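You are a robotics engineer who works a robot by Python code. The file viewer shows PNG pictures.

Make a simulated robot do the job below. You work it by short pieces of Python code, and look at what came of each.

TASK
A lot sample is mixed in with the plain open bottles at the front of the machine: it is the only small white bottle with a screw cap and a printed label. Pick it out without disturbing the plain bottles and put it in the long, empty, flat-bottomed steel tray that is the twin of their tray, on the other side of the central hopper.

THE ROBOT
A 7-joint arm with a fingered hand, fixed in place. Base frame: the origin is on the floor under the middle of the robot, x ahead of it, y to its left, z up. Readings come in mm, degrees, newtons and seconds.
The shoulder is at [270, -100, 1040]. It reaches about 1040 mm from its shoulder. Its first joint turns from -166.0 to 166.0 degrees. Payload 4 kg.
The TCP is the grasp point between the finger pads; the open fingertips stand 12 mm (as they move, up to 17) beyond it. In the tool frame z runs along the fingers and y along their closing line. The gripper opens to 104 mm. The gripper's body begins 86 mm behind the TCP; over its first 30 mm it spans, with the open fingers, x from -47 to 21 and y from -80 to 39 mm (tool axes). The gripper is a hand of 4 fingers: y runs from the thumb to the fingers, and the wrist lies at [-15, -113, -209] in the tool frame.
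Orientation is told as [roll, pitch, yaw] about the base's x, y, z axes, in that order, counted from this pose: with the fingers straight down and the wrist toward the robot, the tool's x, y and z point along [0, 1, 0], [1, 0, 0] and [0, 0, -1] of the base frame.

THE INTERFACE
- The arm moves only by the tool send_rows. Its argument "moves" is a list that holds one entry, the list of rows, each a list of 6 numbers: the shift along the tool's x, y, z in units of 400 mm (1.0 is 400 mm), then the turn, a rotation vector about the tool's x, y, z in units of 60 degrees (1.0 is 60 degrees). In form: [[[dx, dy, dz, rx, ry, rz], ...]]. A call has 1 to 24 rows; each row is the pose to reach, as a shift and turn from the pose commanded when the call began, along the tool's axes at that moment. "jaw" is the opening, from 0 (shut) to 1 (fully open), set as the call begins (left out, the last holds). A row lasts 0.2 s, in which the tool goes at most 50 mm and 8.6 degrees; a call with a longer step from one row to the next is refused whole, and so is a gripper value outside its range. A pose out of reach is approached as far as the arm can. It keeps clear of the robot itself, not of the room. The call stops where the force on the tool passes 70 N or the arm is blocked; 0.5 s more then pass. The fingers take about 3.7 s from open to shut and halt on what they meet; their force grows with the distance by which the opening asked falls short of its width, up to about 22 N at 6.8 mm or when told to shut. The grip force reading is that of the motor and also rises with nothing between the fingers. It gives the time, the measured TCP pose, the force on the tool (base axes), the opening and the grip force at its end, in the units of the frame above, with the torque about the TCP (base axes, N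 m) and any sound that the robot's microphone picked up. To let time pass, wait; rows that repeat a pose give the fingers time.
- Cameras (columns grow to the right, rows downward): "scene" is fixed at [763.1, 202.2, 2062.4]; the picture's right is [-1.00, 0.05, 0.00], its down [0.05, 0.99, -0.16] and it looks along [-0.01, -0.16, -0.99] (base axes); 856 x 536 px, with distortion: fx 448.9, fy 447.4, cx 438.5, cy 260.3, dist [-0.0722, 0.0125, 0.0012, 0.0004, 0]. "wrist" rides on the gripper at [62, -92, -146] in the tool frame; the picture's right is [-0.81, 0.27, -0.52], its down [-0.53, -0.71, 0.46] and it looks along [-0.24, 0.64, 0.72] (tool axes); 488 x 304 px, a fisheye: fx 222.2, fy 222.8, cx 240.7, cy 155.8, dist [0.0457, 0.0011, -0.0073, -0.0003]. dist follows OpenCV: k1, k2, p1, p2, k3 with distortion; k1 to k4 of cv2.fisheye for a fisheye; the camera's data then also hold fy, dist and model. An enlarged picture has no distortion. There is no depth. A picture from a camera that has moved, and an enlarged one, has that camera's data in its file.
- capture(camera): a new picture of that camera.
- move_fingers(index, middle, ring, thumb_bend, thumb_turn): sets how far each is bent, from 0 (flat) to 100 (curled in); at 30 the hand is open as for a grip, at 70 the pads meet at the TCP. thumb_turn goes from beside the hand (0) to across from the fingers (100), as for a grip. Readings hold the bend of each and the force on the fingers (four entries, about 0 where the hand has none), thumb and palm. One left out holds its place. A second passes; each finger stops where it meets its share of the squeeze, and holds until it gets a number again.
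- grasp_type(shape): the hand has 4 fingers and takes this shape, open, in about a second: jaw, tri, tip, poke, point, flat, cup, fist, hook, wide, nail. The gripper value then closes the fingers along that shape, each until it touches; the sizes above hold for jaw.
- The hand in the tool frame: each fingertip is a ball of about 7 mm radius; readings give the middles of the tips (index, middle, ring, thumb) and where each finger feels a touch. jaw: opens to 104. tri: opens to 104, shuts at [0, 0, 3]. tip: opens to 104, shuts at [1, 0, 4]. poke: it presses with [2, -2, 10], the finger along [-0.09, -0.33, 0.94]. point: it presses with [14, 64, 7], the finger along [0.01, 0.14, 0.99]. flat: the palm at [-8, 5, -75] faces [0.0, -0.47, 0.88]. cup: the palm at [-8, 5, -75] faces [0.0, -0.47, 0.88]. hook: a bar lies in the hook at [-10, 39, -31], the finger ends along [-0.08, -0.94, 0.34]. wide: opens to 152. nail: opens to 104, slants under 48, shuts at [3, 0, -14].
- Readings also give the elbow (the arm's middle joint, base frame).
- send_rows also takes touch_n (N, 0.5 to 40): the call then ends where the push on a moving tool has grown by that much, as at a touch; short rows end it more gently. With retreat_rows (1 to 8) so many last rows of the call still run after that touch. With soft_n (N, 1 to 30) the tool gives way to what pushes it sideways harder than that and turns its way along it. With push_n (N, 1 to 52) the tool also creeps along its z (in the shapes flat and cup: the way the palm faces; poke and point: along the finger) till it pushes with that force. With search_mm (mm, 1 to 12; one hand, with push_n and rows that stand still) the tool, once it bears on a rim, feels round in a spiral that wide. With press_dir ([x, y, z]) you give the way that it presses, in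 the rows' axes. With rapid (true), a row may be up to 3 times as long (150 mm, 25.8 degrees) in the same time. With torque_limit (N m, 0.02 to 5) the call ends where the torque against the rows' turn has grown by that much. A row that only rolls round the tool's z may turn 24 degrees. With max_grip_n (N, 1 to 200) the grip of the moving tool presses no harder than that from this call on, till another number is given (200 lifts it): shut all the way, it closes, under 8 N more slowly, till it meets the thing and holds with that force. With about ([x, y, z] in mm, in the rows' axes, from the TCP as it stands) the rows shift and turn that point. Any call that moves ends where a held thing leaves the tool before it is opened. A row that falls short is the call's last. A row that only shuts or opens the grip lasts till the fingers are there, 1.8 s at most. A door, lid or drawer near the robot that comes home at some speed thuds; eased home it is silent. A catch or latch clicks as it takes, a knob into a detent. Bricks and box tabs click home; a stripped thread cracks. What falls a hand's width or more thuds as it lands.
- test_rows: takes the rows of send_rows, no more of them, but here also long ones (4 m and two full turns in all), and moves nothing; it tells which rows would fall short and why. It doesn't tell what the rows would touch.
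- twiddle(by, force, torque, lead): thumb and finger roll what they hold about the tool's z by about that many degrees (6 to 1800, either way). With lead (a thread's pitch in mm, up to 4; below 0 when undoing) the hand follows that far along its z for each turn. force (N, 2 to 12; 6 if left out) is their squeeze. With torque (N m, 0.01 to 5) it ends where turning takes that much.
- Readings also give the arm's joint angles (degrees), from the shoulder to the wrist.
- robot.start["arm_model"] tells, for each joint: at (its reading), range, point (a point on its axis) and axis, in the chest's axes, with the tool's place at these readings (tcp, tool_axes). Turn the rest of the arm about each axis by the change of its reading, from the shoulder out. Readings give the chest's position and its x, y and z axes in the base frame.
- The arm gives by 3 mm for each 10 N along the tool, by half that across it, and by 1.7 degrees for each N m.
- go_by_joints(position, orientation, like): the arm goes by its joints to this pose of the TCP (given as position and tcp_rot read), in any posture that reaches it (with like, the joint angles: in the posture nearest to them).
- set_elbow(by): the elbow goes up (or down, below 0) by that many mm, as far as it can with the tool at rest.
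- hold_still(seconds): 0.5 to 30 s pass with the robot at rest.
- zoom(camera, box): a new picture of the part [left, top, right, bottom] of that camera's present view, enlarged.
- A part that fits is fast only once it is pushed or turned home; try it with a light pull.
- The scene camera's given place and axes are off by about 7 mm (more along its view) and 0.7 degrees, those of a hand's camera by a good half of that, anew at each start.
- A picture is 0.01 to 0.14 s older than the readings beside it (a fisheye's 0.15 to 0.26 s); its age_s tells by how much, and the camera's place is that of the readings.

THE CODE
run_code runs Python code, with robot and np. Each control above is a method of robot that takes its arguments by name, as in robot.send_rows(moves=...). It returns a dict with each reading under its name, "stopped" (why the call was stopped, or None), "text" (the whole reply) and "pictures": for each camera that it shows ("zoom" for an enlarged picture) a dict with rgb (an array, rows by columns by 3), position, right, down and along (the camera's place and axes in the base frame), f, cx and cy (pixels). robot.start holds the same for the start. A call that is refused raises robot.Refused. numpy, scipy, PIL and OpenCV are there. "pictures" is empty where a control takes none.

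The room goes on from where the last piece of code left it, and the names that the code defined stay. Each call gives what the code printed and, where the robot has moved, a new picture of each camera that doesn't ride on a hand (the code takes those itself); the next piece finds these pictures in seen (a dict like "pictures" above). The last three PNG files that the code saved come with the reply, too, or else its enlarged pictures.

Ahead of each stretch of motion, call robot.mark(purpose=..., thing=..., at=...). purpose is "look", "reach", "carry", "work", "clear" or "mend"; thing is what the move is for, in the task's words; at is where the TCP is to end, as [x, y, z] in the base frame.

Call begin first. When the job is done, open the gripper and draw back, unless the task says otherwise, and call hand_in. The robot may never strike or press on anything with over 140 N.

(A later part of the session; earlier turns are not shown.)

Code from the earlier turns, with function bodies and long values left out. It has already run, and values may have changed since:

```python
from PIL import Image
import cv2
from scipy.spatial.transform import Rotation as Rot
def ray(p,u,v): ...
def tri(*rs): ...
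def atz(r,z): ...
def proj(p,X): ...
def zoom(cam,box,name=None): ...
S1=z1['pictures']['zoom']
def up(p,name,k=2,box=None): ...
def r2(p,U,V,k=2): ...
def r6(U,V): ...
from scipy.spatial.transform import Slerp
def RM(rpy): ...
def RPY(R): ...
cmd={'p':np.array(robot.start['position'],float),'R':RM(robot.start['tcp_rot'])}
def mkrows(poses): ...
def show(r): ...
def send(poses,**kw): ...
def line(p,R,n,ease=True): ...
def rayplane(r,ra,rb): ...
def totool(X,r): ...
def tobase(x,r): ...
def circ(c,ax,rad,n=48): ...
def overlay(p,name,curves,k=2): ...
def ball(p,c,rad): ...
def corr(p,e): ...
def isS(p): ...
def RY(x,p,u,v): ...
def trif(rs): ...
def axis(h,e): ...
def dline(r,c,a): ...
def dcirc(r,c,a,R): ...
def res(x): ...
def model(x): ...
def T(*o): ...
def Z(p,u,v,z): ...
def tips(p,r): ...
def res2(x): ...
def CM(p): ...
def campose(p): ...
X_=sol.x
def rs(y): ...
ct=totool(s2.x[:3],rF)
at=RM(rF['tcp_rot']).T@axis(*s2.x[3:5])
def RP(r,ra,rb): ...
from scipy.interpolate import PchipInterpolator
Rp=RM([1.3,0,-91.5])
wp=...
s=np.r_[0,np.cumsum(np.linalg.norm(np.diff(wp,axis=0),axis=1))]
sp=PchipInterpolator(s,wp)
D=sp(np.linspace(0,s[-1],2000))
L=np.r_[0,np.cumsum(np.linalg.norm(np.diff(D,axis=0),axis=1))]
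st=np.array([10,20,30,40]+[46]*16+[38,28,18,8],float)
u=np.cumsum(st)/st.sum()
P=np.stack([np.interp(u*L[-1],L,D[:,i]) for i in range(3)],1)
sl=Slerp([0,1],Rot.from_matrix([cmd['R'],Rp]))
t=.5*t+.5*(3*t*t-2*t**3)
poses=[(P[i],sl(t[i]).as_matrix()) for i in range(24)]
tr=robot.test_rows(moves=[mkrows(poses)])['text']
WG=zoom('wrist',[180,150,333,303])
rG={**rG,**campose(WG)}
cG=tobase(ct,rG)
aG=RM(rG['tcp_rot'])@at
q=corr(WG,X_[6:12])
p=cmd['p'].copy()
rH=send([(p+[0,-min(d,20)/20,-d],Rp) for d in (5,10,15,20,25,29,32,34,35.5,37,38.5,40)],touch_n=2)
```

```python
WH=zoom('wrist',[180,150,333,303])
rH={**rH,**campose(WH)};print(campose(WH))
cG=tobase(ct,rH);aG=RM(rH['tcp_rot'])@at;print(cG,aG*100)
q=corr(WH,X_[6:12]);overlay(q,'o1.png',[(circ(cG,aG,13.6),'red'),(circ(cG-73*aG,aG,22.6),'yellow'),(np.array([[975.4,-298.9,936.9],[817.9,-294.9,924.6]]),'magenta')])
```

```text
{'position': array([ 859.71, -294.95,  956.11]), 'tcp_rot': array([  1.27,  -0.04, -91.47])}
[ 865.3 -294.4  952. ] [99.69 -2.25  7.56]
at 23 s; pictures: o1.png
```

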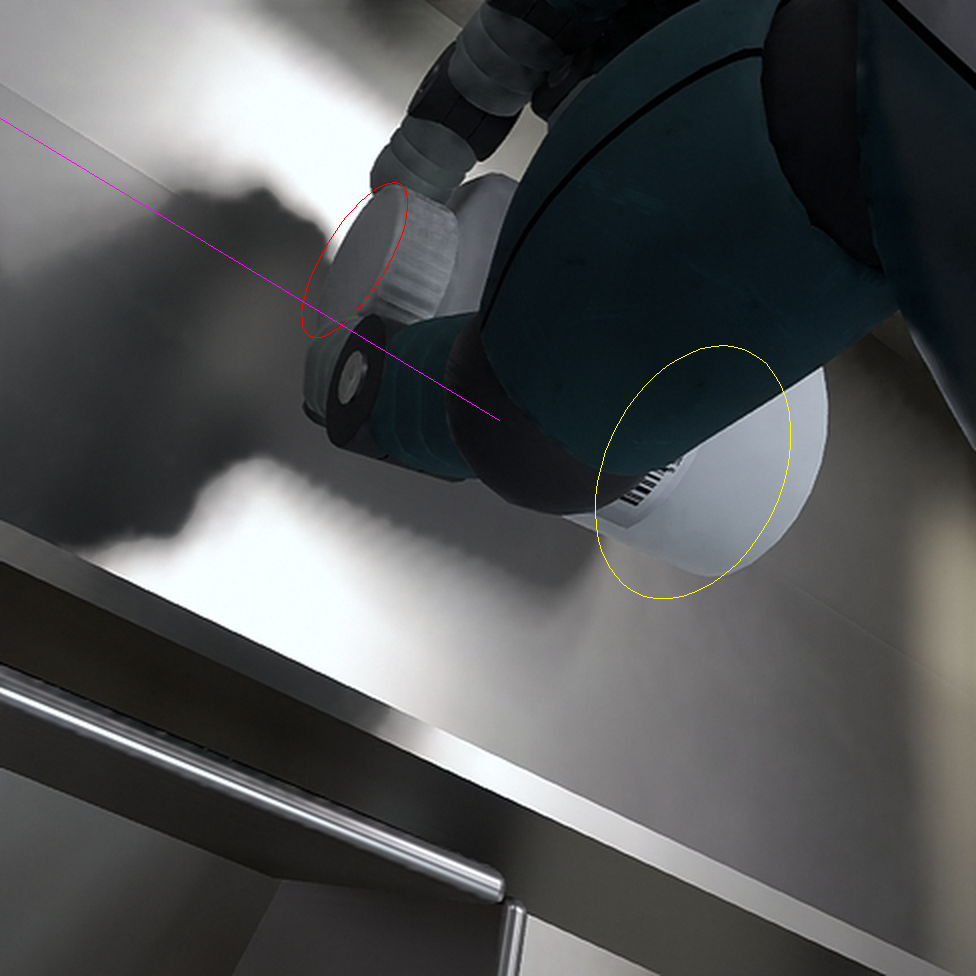

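```python
robot.mark(purpose='clear',thing='lot sample bottle',at=[859,-295,955])
rI=send([(cmd['p'],cmd['R'])],jaw=0.45)
WI=zoom('wrist',[180,150,333,303]);up(WI,'o1.png')
```

```text
clock: 24.8
position: [859.2, -295.4, 954.5]
tcp_rot: [1.3, 0.2, -91.5]
wrist_force: [-0.4, 0.4, -0.1]
mean force: [0.19, 0.05, 0.42]
ft_torque: [0.0, 0.04, 0.0]
grip_width: 47.2
gripper_force: 0.0
shape: tip
bend: [51.0, 93.0, 95.0, 51.0, 100.0]
finger forces: [0.0, 0.1, 0.1, 0.0, 0.1, 0.1]
fingertips: [[-0.7, 30.7, 3.5], [-8.6, -3.7, -47.5], [-25.4, -7.5, -55.3], [-0.9, -31.7, 3.1]]
joint angles: [26.8, 34.9, 26.2, 97.2, -60.3, 64.2, 121.6]
elbow: [521.4, -208.9, 1367.7]
joints allow a turn about the tool's z of: [120.0, -270.0]
chest position: [272.3, -0.6, 1039.4]
chest axes: [[1.0, 0.0, -0.0019], [0.0, 1.0, 0.0012], [0.0019, -0.0012, 1.0]]
at 25 s; pictures: scene, o1.png
```

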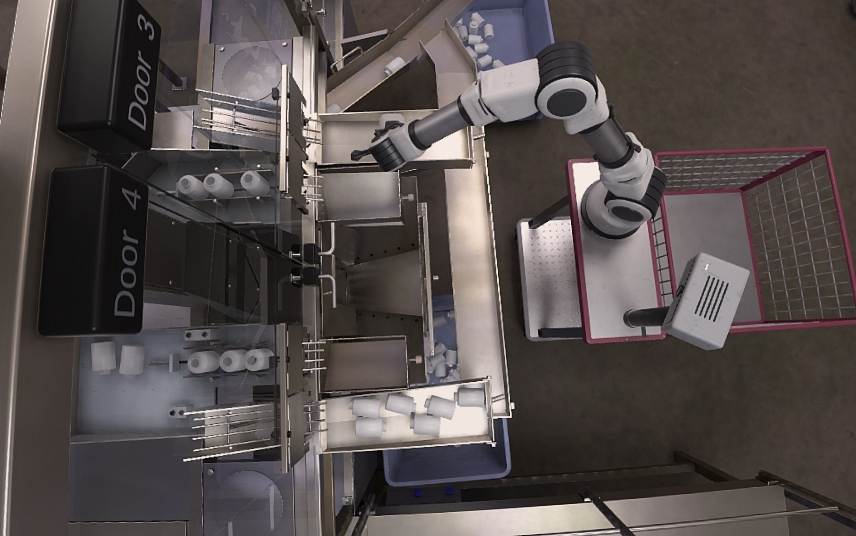

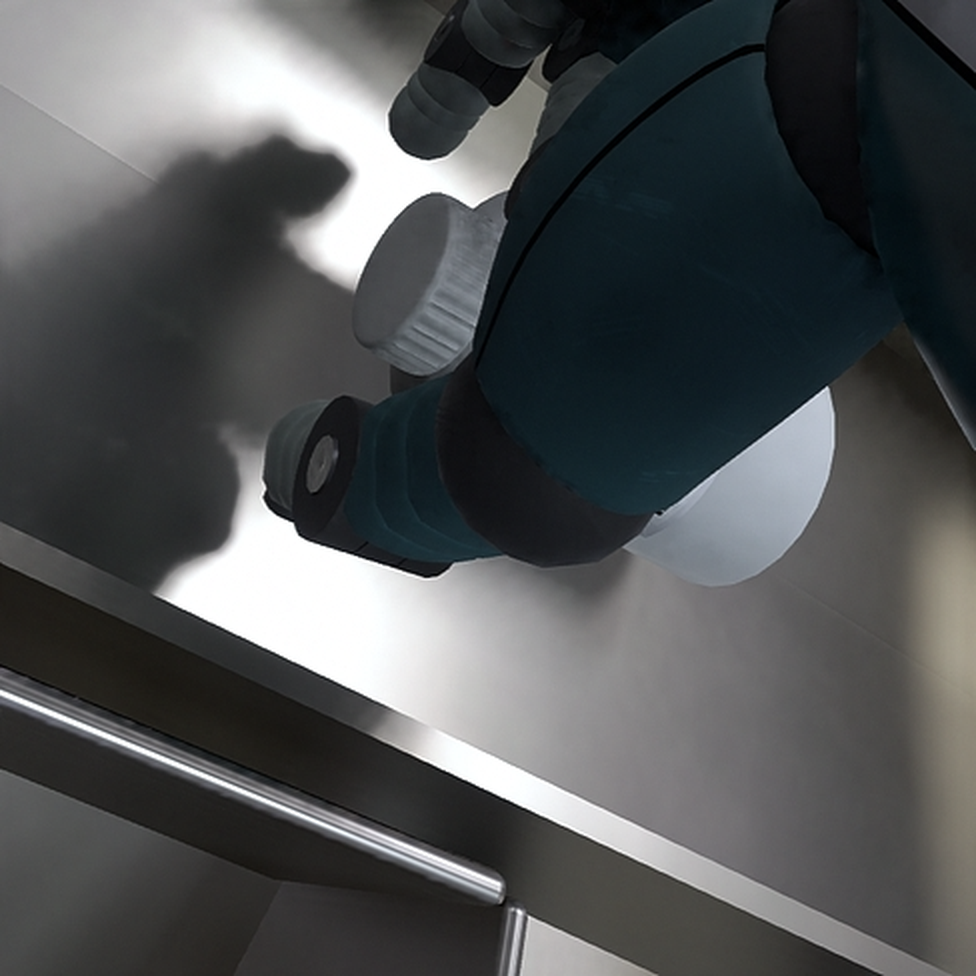

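```python
robot.mark(purpose='clear',thing='lot sample bottle',at=[660,-330,1160])
p=cmd['p'].copy();Rc=cmd['R']
rJ=send([(p+d,Rc) for d in ([0,0,15],[0,0,42],[-4,0,76],[-20,-3,112],[-52,-9,144],[-94,-16,169],[-138,-24,187],[-176,-31,199],[-199,-35,205])],jaw=1.0)
```

```text
clock: 27.0
position: [659.5, -329.2, 1159.9]
tcp_rot: [1.5, 0.0, -91.4]
wrist_force: [0.2, -0.6, 0.3]
ft_torque: [-0.01, 0.0, 0.03]
grip_width: 91.8
gripper_force: 0.1
shape: tip
bend: [31.0, 93.0, 95.0, 34.0, 97.0]
finger forces: [0.1, 0.0, 0.1, 0.0, 0.1, 0.1]
fingertips: [[0.1, 58.1, 2.1], [-8.6, -3.7, -47.5], [-25.4, -7.5, -55.3], [0.1, -59.2, 1.9]]
joint angles: [42.5, -2.8, 24.2, 113.2, -38.7, 62.1, 90.3]
elbow: [293.9, -99.4, 1465.3]
joints allow a turn about the tool's z of: [100.0, -230.0]
chest position: [271.9, -0.3, 1039.5]
chest axes: [[1.0, 0.0001, -0.0014], [-0.0001, 1.0, 0.0009], [0.0014, -0.0009, 1.0]]
at 27 s; pictures: scene
```

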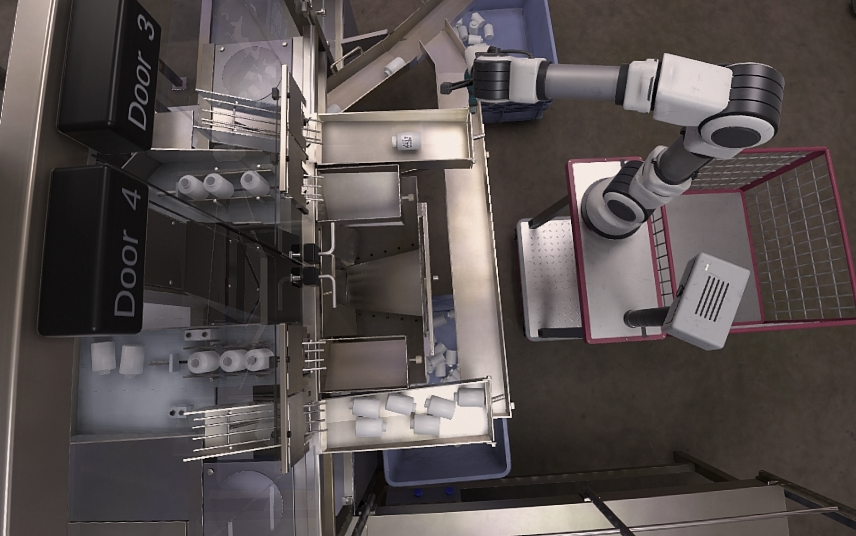

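```python
A1=zoom('scene',[310,360,510,470],'a1.png');A2=zoom('scene',[300,85,500,195],'a2.png')
g0=cv2.cvtColor(S1['rgb'],cv2.COLOR_RGB2GRAY);g1=cv2.cvtColor(A1['rgb'],cv2.COLOR_RGB2GRAY)
Image.fromarray(np.dstack([g0,g1,g1])).save('a3.png')
```

```text
at 29 s; pictures: a1.png, a2.png, a3.png
```

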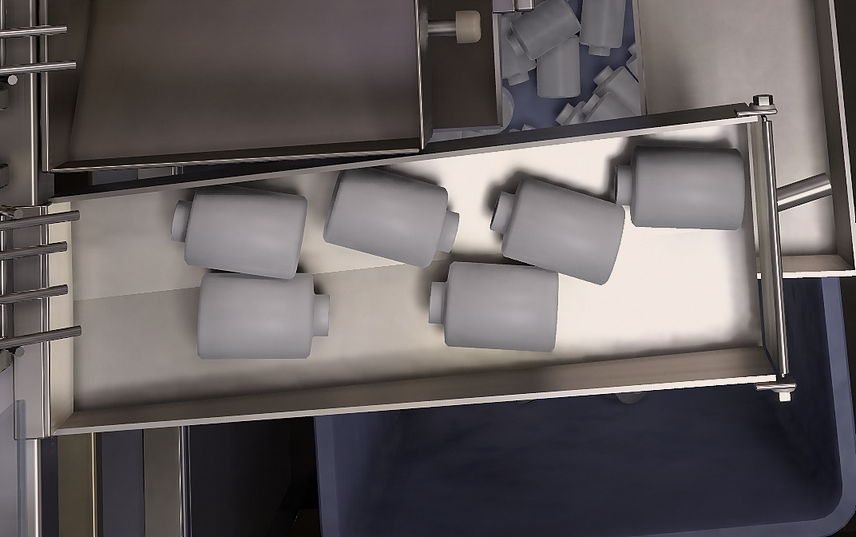

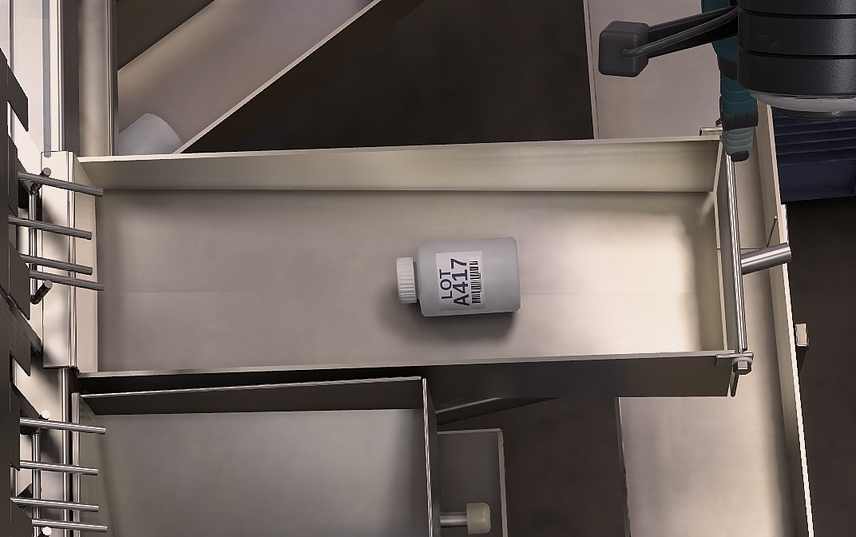

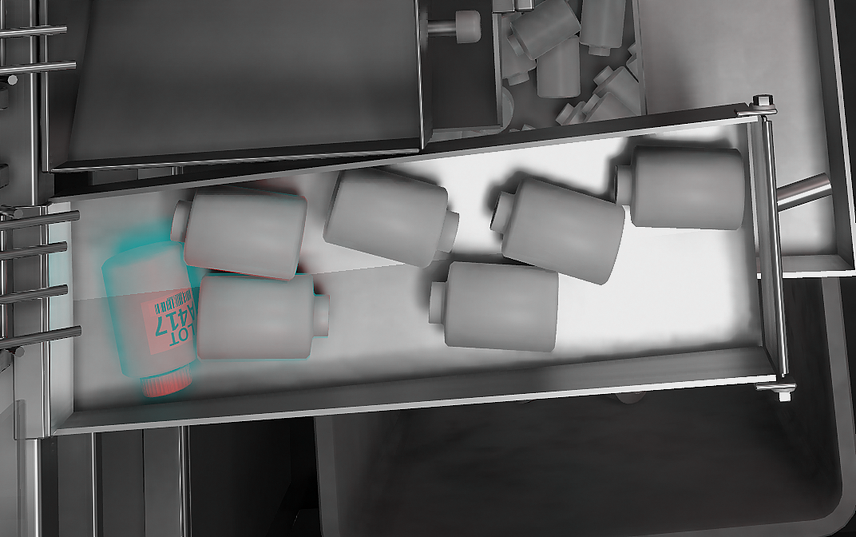

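Request:
hand_in()

```text
Handed in.
```

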